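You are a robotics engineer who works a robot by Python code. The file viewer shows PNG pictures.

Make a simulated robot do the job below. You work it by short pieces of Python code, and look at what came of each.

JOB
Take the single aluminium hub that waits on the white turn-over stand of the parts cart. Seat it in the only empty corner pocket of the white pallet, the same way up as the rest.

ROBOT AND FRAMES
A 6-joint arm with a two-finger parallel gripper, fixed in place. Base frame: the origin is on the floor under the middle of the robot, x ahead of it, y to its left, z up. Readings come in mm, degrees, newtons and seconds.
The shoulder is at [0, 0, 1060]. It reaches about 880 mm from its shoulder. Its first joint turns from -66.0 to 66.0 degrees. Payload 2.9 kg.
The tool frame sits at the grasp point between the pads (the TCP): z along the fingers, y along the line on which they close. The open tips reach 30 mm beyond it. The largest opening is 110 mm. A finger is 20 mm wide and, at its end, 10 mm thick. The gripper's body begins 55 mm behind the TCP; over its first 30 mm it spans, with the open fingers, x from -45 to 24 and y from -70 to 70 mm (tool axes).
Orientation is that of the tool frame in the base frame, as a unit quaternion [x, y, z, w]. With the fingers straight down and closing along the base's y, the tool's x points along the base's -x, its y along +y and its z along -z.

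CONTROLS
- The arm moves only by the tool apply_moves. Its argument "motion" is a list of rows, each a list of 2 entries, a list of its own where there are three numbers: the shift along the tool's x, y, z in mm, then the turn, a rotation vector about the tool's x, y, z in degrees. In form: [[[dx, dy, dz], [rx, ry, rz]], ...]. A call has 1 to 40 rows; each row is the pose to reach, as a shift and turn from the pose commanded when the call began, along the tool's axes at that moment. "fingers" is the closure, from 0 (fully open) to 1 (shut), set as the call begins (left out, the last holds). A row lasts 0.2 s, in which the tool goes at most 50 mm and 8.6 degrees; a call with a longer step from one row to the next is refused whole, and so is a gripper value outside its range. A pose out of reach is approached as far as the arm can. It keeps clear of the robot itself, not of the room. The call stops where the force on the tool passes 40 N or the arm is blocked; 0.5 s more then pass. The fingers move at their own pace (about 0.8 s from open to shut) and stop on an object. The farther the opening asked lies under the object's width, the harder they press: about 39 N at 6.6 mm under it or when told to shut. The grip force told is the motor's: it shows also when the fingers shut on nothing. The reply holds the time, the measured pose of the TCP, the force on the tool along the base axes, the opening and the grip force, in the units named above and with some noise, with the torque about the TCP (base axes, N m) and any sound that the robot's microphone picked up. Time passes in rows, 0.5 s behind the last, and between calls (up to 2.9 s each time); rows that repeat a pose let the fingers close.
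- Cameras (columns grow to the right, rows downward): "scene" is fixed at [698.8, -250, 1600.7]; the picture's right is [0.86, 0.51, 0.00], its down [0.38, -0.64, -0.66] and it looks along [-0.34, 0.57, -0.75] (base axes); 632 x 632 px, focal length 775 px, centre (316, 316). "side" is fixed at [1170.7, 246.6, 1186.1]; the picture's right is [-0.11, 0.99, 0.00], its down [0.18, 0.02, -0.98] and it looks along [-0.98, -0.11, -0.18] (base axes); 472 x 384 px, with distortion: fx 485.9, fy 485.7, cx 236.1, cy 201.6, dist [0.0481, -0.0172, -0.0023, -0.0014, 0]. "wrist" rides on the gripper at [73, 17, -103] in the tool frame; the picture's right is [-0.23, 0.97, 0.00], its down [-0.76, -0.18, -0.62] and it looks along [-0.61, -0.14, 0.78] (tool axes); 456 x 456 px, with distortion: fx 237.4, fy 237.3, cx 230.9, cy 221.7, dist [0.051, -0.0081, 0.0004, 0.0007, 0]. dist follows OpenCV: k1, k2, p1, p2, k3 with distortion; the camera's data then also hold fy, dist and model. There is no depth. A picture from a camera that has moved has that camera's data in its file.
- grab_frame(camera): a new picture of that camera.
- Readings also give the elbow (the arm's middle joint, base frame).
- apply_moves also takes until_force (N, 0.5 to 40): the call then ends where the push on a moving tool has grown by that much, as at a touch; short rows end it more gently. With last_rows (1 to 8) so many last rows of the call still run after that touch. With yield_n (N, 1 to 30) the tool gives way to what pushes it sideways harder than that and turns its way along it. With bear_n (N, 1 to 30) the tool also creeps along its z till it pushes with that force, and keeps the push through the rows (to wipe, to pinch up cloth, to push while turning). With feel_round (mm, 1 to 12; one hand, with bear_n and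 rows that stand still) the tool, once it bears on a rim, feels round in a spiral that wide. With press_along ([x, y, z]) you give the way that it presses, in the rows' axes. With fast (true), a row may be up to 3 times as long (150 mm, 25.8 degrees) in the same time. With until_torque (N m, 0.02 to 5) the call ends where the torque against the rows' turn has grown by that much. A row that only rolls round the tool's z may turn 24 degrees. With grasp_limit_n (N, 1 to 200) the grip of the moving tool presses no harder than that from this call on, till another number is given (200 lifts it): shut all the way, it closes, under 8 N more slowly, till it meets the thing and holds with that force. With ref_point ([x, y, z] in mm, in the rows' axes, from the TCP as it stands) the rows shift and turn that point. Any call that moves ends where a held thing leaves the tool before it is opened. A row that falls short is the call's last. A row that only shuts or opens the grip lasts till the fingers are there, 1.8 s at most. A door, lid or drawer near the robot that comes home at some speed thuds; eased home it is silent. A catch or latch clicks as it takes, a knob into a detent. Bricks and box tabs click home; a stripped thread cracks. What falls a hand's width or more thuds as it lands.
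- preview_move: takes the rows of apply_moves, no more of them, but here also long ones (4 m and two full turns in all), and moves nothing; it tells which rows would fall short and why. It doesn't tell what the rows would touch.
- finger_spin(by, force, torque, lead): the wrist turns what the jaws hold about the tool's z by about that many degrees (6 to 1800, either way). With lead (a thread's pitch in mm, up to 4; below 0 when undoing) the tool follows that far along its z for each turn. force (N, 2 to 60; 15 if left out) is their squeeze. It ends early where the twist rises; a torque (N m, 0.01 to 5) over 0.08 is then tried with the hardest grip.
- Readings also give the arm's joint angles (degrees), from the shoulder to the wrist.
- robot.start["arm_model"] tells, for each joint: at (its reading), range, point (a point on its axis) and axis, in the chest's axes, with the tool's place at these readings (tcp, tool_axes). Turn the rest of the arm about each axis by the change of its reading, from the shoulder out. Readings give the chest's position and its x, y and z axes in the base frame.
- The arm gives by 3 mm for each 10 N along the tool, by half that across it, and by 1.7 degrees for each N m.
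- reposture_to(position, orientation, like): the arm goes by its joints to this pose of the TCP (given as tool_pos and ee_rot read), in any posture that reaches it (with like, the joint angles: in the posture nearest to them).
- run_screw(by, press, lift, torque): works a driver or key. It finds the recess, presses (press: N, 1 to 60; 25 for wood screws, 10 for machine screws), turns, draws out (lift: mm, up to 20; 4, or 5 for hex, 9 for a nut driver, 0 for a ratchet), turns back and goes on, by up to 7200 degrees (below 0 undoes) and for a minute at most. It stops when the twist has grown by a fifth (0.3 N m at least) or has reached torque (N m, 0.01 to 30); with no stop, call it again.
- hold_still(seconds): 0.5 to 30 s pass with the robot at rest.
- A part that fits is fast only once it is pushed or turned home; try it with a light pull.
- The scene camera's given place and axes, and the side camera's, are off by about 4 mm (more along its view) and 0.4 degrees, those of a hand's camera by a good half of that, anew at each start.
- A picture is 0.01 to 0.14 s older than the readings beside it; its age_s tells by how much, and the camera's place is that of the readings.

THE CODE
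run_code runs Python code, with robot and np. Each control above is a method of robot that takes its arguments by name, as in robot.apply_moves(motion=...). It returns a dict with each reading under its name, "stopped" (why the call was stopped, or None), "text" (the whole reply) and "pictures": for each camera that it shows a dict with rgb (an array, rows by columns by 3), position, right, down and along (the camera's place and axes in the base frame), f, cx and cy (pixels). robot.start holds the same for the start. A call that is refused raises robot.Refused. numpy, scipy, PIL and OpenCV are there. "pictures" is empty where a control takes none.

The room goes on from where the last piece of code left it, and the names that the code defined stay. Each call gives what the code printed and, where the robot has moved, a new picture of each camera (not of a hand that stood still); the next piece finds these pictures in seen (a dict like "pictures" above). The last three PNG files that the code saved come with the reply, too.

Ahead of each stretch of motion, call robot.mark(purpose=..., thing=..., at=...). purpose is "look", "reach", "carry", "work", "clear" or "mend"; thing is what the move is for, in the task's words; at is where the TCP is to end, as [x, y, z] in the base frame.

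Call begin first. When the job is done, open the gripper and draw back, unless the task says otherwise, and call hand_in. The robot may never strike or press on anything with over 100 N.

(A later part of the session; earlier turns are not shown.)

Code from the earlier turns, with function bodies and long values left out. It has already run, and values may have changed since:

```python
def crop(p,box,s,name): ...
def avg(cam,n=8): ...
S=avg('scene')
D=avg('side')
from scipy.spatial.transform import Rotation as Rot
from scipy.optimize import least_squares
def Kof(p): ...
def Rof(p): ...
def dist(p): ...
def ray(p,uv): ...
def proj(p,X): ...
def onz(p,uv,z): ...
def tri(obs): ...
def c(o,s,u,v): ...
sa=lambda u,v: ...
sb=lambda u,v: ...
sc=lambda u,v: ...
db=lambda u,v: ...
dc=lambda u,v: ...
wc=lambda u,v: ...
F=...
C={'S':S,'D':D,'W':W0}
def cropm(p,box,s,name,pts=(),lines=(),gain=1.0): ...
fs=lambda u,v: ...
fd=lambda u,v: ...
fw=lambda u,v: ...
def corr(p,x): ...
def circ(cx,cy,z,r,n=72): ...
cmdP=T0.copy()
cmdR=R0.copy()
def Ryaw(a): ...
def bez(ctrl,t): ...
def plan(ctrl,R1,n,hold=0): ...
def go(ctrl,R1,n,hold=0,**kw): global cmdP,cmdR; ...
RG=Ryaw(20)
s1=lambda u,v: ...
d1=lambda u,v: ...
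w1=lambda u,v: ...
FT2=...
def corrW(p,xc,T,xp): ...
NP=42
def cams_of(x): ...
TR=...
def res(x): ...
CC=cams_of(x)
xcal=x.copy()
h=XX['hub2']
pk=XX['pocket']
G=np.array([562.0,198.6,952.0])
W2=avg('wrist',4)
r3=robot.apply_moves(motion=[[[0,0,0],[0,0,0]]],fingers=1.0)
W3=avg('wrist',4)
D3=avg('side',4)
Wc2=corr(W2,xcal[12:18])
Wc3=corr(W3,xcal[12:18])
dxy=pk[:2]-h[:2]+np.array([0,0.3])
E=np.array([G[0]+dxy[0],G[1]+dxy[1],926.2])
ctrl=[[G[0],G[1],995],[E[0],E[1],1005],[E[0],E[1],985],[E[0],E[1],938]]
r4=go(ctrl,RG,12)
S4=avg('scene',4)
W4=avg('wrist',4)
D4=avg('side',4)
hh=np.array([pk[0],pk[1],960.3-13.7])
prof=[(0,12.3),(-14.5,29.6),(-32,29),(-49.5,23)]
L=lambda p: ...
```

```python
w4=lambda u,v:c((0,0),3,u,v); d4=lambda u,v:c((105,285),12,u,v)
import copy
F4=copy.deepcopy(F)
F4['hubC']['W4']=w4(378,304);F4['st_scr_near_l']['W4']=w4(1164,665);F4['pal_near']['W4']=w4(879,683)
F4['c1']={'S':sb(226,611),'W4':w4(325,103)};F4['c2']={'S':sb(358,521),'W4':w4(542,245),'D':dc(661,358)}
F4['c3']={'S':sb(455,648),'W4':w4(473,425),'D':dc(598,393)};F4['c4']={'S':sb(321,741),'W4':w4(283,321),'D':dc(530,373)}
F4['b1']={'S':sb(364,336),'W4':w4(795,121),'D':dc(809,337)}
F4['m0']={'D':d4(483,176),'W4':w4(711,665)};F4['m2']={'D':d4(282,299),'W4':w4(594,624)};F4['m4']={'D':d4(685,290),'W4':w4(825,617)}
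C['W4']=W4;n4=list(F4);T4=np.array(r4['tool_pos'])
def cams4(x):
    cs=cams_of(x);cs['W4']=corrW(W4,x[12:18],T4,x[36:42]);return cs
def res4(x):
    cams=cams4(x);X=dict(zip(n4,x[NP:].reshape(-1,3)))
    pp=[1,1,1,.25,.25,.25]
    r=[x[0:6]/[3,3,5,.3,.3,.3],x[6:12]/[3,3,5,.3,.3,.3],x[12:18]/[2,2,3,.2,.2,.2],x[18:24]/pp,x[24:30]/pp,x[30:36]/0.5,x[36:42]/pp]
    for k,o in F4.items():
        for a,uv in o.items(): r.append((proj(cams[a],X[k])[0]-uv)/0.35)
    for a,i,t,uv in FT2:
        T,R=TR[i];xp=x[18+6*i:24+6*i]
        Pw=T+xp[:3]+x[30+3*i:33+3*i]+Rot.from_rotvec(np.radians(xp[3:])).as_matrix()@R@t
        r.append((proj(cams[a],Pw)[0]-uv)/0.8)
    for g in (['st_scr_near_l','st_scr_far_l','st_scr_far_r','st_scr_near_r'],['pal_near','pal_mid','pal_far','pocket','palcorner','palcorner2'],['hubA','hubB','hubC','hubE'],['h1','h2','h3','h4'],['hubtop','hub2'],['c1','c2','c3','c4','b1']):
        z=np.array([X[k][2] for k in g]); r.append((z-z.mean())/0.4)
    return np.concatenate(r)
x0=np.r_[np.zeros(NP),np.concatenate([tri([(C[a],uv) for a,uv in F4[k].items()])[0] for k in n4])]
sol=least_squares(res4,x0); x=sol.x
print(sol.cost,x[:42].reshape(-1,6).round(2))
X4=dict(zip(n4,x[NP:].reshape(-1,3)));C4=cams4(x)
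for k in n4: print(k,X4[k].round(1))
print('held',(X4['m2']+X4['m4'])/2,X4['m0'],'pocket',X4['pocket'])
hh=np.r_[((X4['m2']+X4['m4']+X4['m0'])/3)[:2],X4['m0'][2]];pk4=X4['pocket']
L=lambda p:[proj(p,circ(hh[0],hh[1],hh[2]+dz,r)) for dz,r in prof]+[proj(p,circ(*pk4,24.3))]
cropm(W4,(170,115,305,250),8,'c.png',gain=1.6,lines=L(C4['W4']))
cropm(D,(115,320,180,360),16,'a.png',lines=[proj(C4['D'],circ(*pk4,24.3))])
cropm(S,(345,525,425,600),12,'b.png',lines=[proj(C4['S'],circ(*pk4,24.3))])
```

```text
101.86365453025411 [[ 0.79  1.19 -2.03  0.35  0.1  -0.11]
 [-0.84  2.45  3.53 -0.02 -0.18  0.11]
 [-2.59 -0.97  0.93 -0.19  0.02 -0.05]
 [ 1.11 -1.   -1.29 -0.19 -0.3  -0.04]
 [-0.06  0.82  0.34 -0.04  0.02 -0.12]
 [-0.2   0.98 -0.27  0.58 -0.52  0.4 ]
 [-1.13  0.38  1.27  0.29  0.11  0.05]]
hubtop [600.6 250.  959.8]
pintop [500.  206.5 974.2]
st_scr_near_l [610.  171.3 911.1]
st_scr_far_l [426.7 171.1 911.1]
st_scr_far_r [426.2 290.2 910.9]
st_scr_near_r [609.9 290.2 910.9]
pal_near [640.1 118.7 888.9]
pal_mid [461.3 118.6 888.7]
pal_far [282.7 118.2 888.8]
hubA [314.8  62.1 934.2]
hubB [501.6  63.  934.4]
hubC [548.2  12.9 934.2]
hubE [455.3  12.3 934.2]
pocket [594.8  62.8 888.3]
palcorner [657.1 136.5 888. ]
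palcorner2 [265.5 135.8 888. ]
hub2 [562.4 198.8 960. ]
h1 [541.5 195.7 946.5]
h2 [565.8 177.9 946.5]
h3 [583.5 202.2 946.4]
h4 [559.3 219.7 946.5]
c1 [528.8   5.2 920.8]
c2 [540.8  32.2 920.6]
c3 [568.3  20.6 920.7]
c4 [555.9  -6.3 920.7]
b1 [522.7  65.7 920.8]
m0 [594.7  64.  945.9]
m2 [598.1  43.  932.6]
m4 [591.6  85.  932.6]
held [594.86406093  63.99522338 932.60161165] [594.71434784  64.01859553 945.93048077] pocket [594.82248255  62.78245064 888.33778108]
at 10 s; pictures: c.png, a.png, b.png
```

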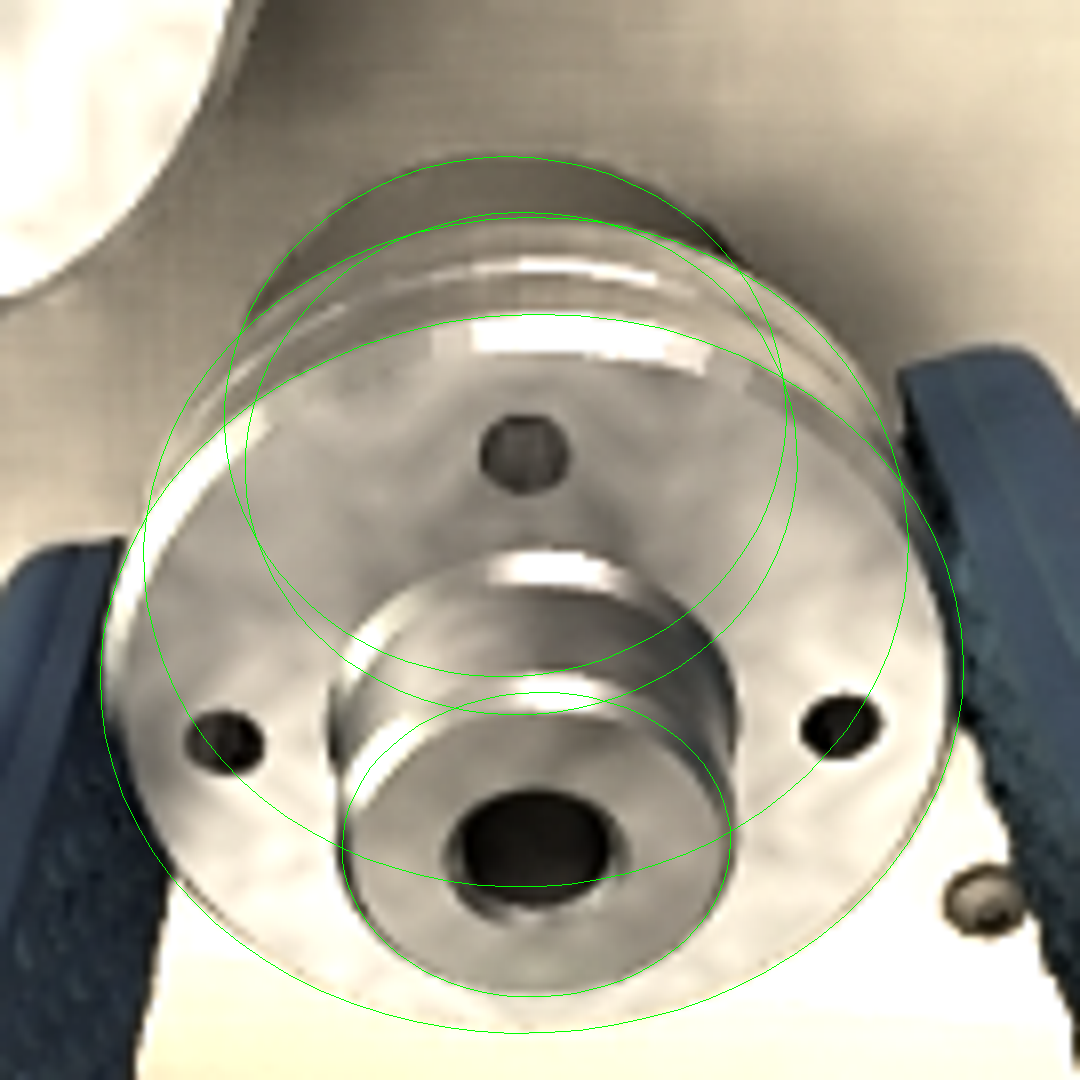

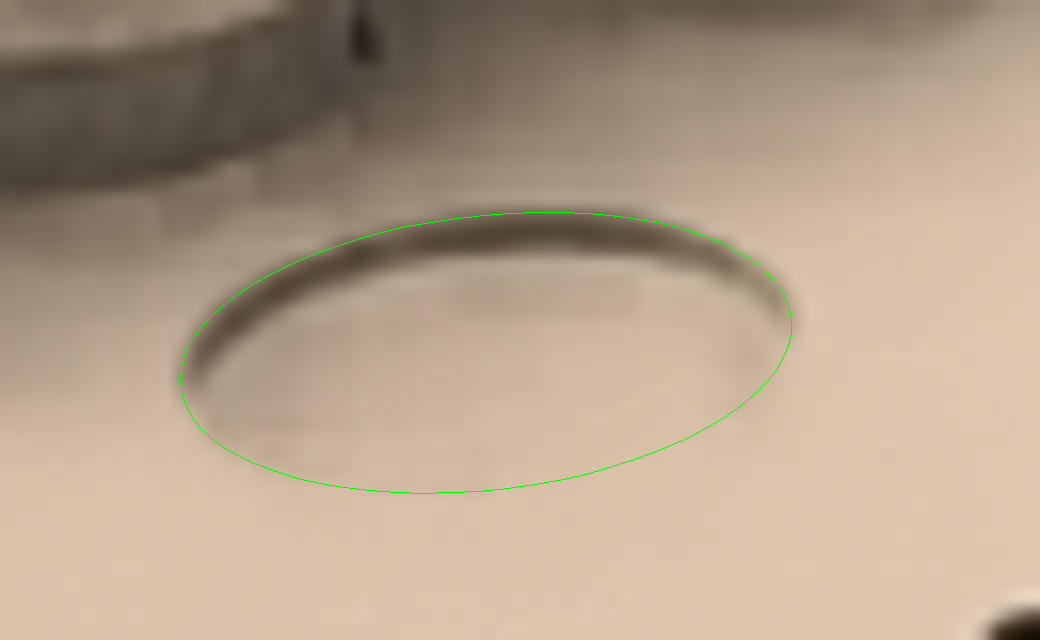

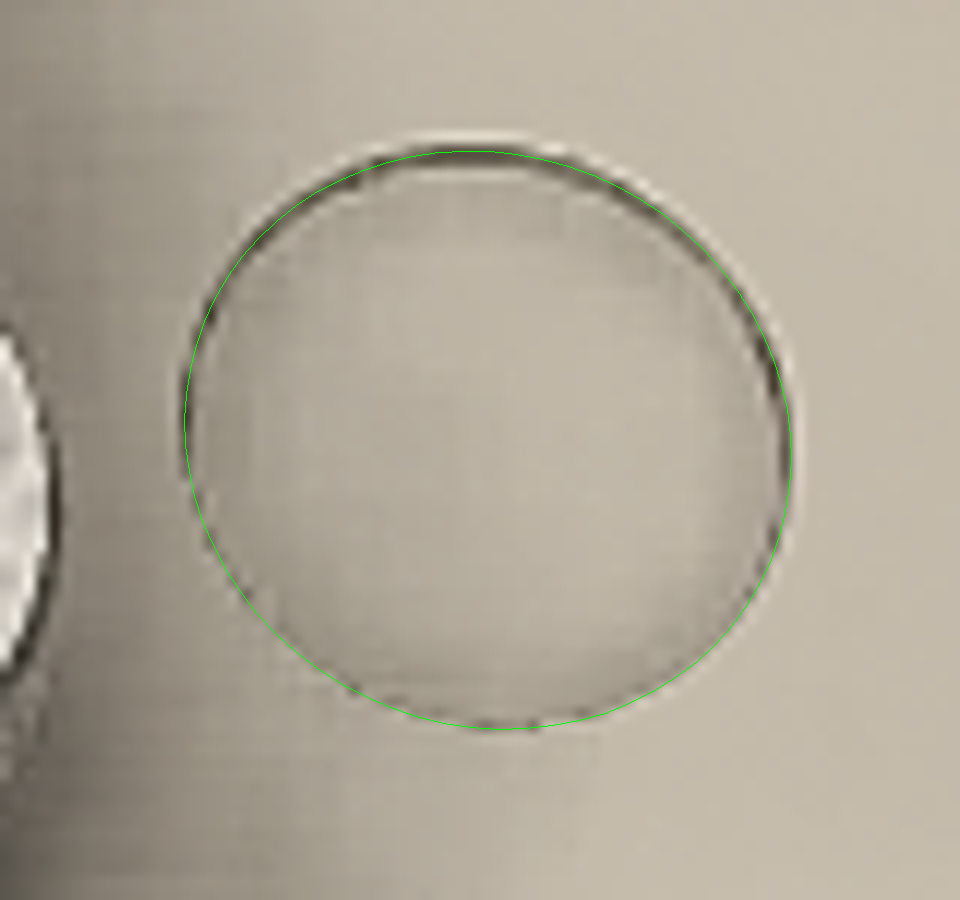

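```python
p0=cmdP.copy()
robot.mark(purpose='carry',thing='aluminium hub into the empty corner pocket',at=[594.3,61.4,926.2])
steps=[(-0.7,2.5),(-1.1,5),(-1.1,7),(-1.1,9),(-1.1,10.5),(-1.1,12),(-1.1,13),(-1.1,14),(-1.1,15)]
rows=[[(cmdR.T@np.array([0,dy,-dz])).tolist(),[0,0,0]] for dy,dz in steps]
r5=robot.apply_moves(motion=rows,until_force=5);print(r5['stopped'],r5['text'])
S5=avg('scene',4);W5=avg('wrist',4);D5=avg('side',4)
hh=np.r_[pk4[:2],934.2]
cropm(D5,(105,290,190,365),12,'a.png',lines=L(C4['D']))
cropm(D5,(30,270,200,370),7,'b.png')
```

```text
stopped in row 9: the force on the tool changed by as much as was asked; the commanded pose now lies on the row's line, as far along as the tool got t: 12.3
tool_pos: [594.2, 61.8, 925.8]
ee_rot: [-0.173, 0.985, 0.0, -0.003]
ft_force: [0.0, -0.2, -1.3]
ft_torque: [0.01, -0.01, 0.0]
width: 58.8
finger_force: 38.9
joint angles: [-5.9, 53.3, 0.0, 66.2, 0.0, 60.7, -14.1]
elbow: [307.3, 31.3, 1258.6]
joints allow a turn about the tool's z of: [180.0, -150.0]
chest position: [0.1, 0.7, 1060.5]
chest axes: [[1.0, 0.0, 0.0], [0.0, 1.0, 0.0], [0.0, 0.0, 1.0]]
stopped in row 9: the force on the tool changed by as much as was asked; the commanded pose now lies on the row's line, as far along as the tool got
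at 12 s; pictures: scene, wrist, side, a.png, b.png
```

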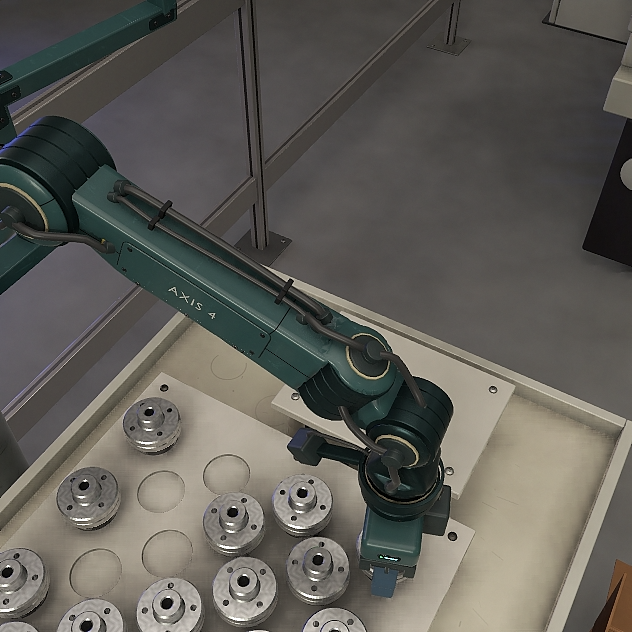

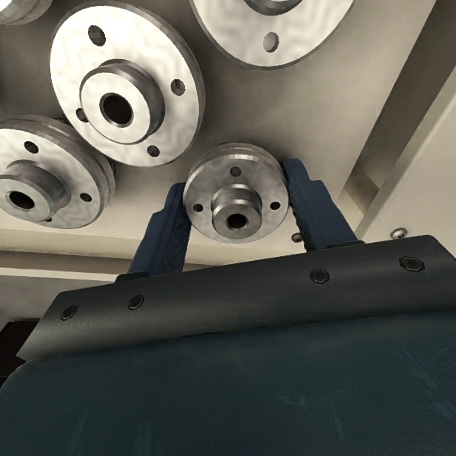

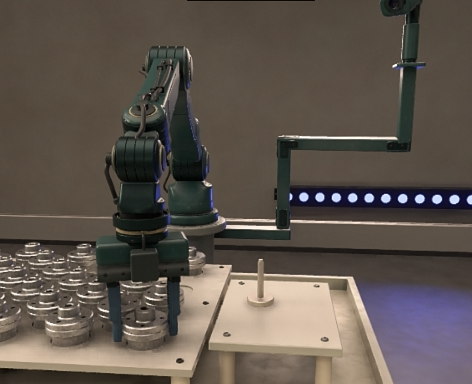

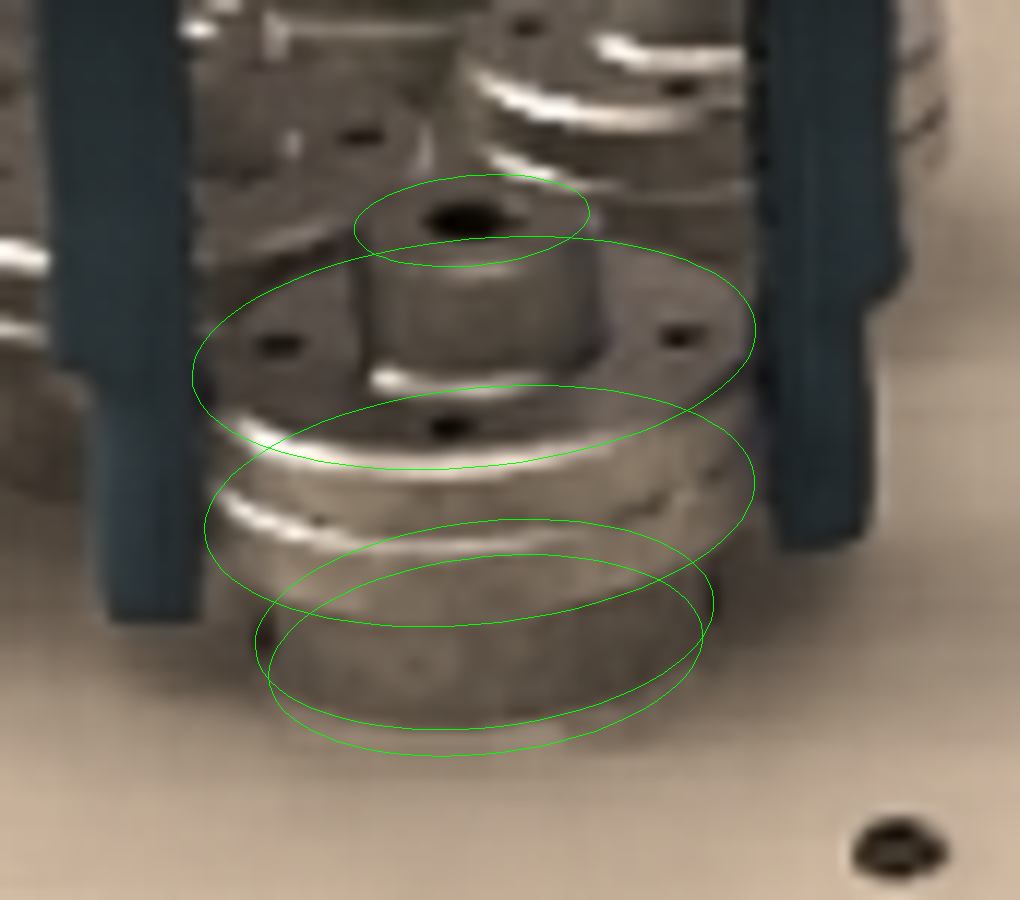

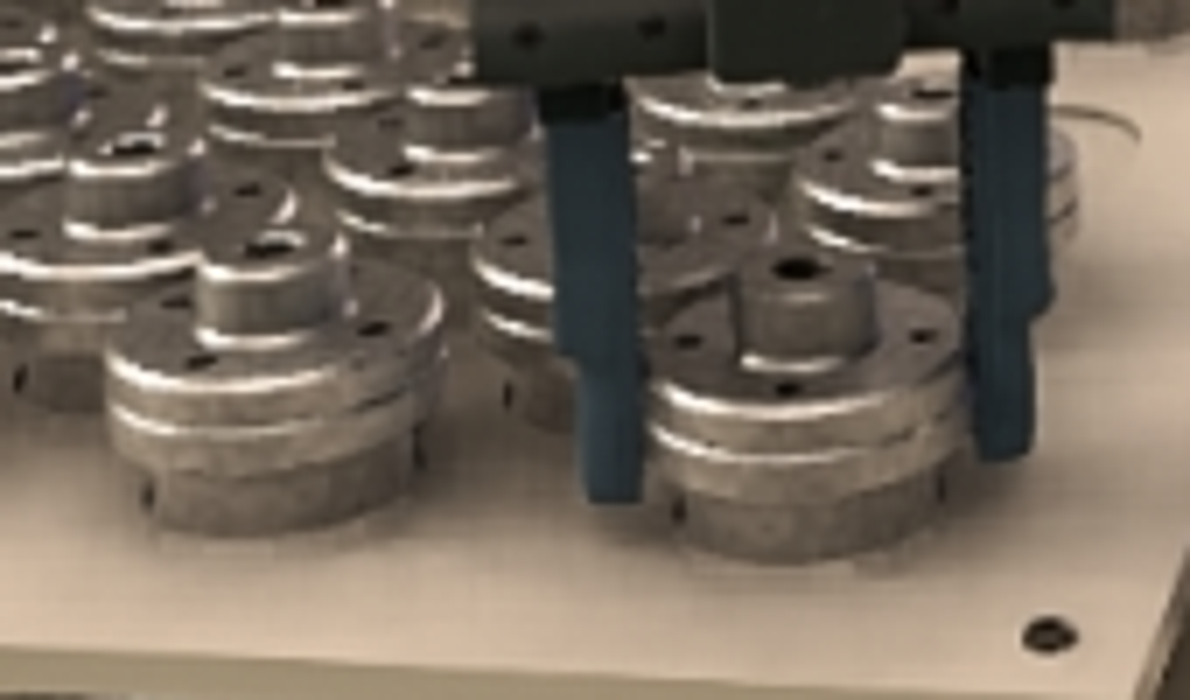

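```python
cmdP=np.array([594.3,61.4,925.9])
up=[594.3,61.4,1080]
robot.mark(purpose='clear',thing='aluminium hub seated in the corner pocket',at=up)
r6=robot.apply_moves(motion=[[[0,0,0],[0,0,0]]],fingers=0.25);print(r6['text'])
assert r6['width']>76
r7=go([up],RG,7)
S7=avg('scene',4);W7=avg('wrist',4);D7=avg('side',4)
cropm(D7,(105,290,190,365),12,'a.png',lines=L(C4['D']))
cropm(D7,(0,230,220,384),5,'b.png')
cropm(S7,(250,440,490,632),5,'c.png')
```

```text
t: 12.8
tool_pos: [594.3, 61.8, 926.1]
ee_rot: [-0.173, 0.985, -0.001, -0.002]
ft_force: [0.2, 0.6, 0.3]
mean force: [-0.14, -0.03, -0.75]
ft_torque: [-0.01, -0.02, 0.01]
width: 83.5
finger_force: 0.1
joint angles: [-5.9, 53.3, 0.0, 66.2, 0.0, 60.7, -14.1]
elbow: [307.3, 31.3, 1258.6]
joints allow a turn about the tool's z of: [180.0, -150.0]
chest position: [0.1, 0.7, 1060.5]
chest axes: [[1.0, 0.0, 0.0], [0.0, 1.0, 0.0], [0.0, 0.0, 1.0]]
t: 14.7
tool_pos: [593.3, 61.0, 1080.6]
ee_rot: [-0.173, 0.985, -0.001, -0.001]
ft_force: [-0.2, 0.6, -0.2]
ft_torque: [0.02, 0.0, 0.04]
width: 83.5
finger_force: 0.0
joint angles: [-5.9, 45.8, 0.0, 52.0, 0.1, 82.3, -14.1]
elbow: [282.6, 31.1, 1296.2]
joints allow a turn about the tool's z of: [190.0, -160.0]
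chest position: [0.1, 0.7, 1060.5]
chest axes: [[1.0, 0.0, 0.0], [0.0, 1.0, 0.0], [0.0, 0.0, 1.0]]
at 15 s; pictures: scene, wrist, side, a.png, b.png, c.png
```

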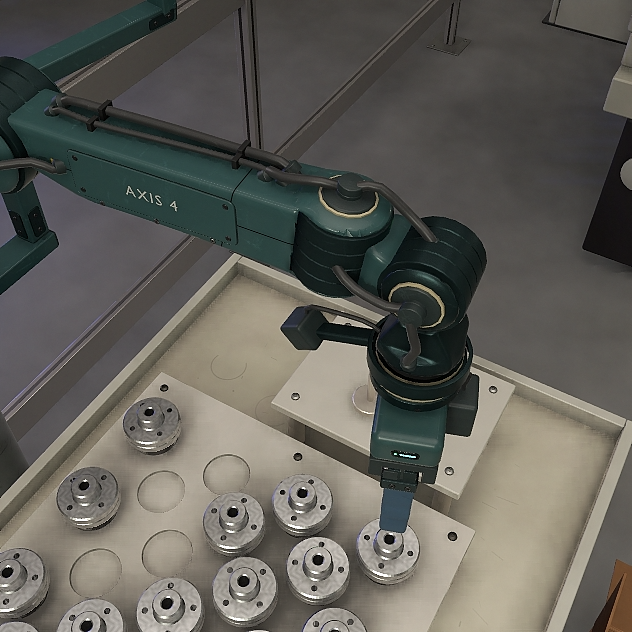

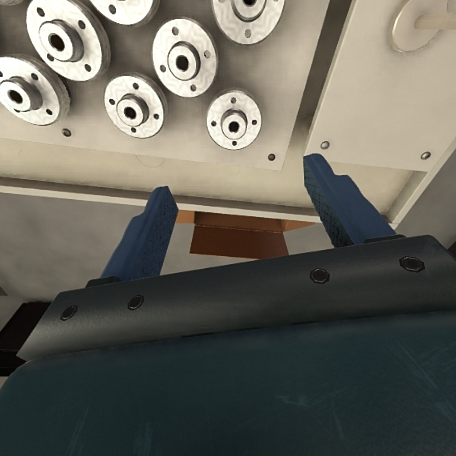

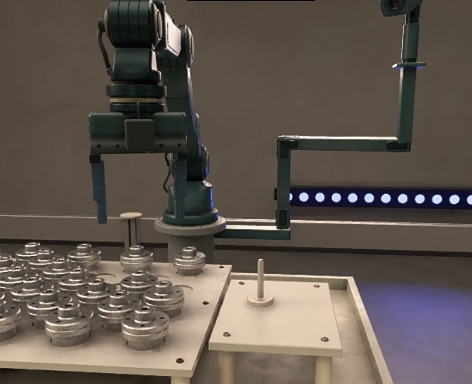

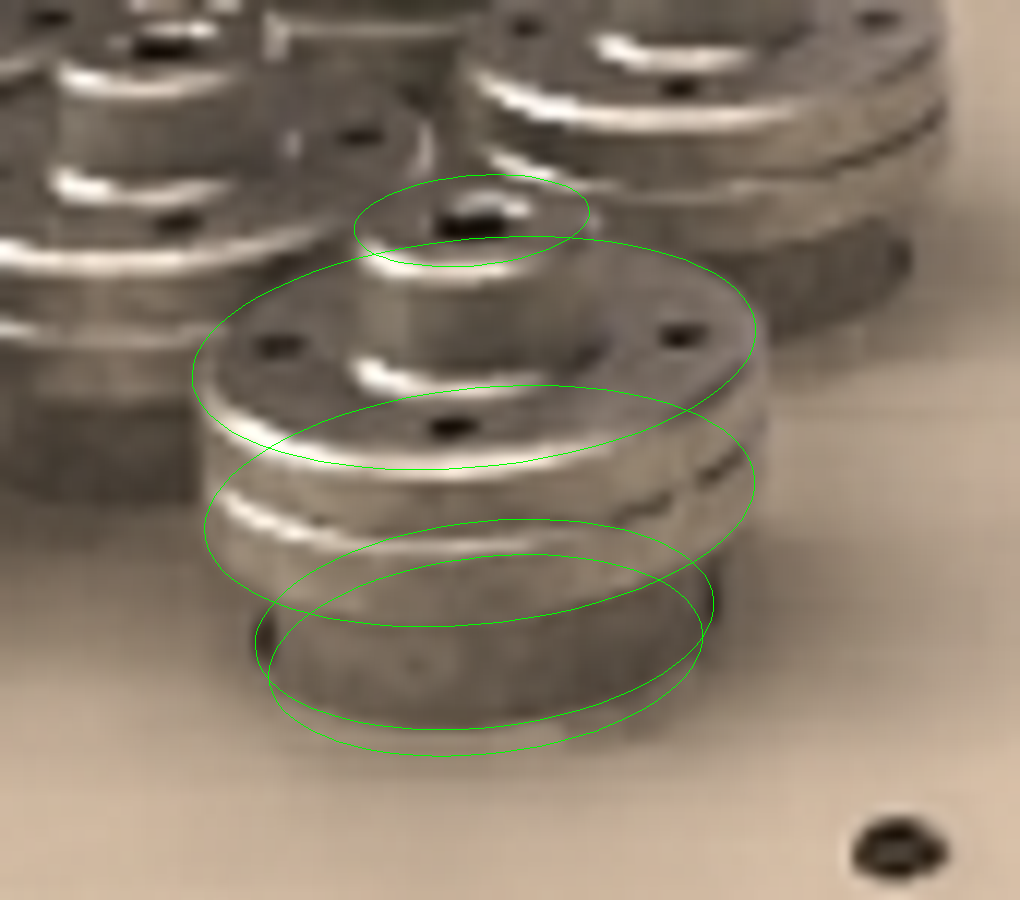

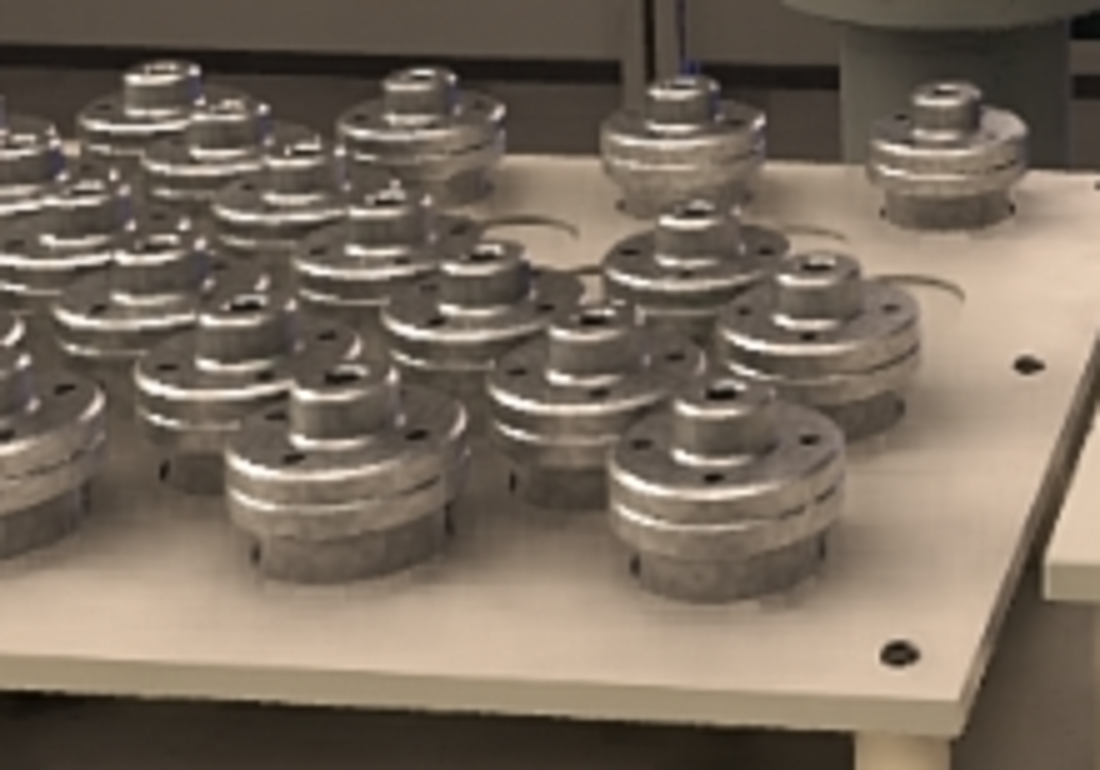

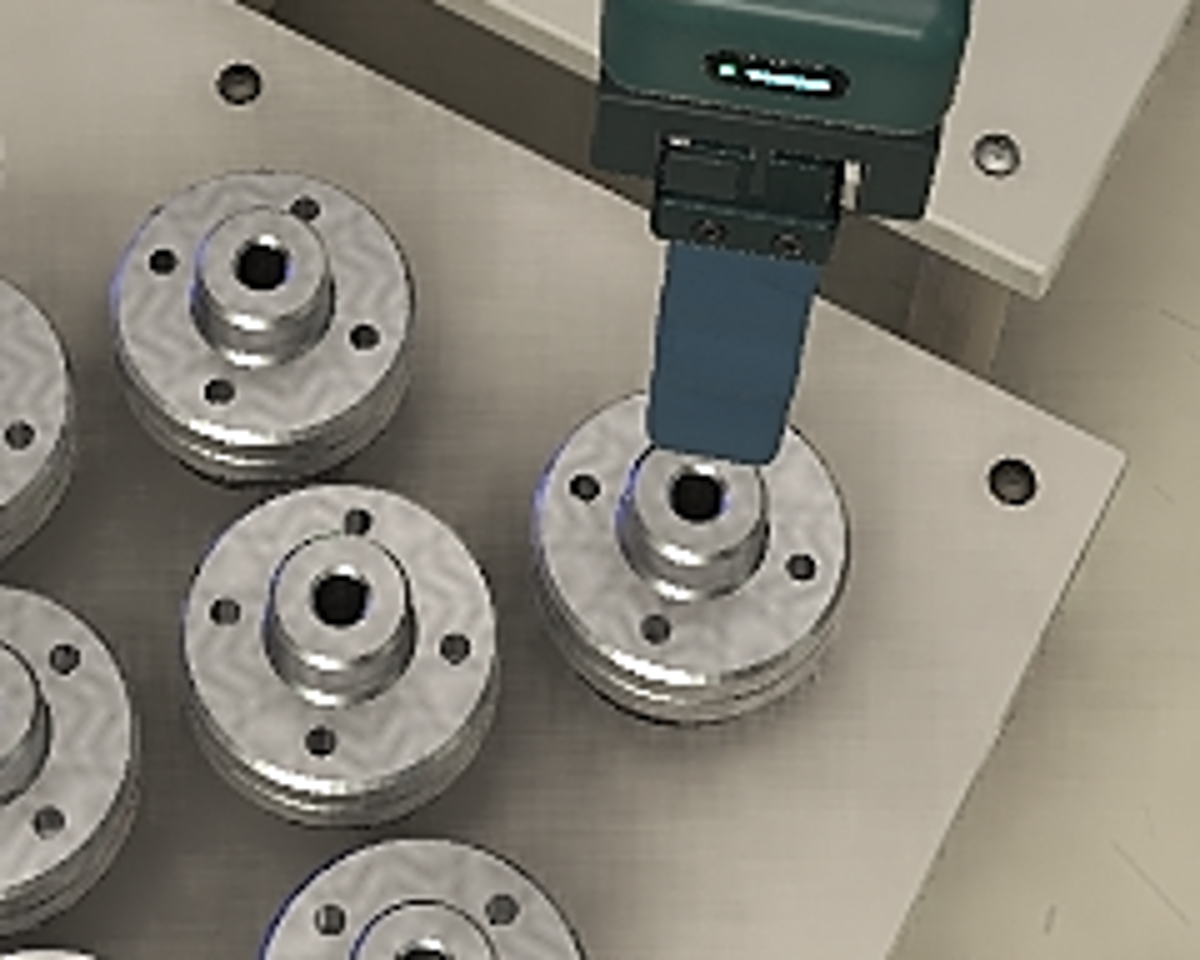

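```python
d7=lambda u,v:c((105,290),12,u,v)
for n,a,b in (('bore',sb(696,494),d7(475,222)),('hole -y',sb(655,629),d7(279,346)),('hole +x',sb(801,568),d7(453,427))):
    print(n,tri([(C4['S'],a),(C4['D'],b)]))
print('neighbour top',X4['hubC'][2].round(1),'flange',X4['c1'][2].round(1),'pocket',pk4.round(1))
```

```text
bore (array([594.7,  63.3, 934.1]), [array([0. , 0.3]), array([ 0.2, -0.1])])
hole -y (array([598.1,  42.3, 920.5]), [array([0. , 0.2]), array([ 0.1, -0.1])])
hole +x (array([615.8,  66.7, 920.5]), [array([0. , 0.1]), array([ 0., -0.])])
neighbour top 934.2 flange 920.8 pocket [594.8  62.8 888.3]
at 15 s; pictures: none, as the robot has not moved
```

Request:
hand_in()

```text
Handed in.
```

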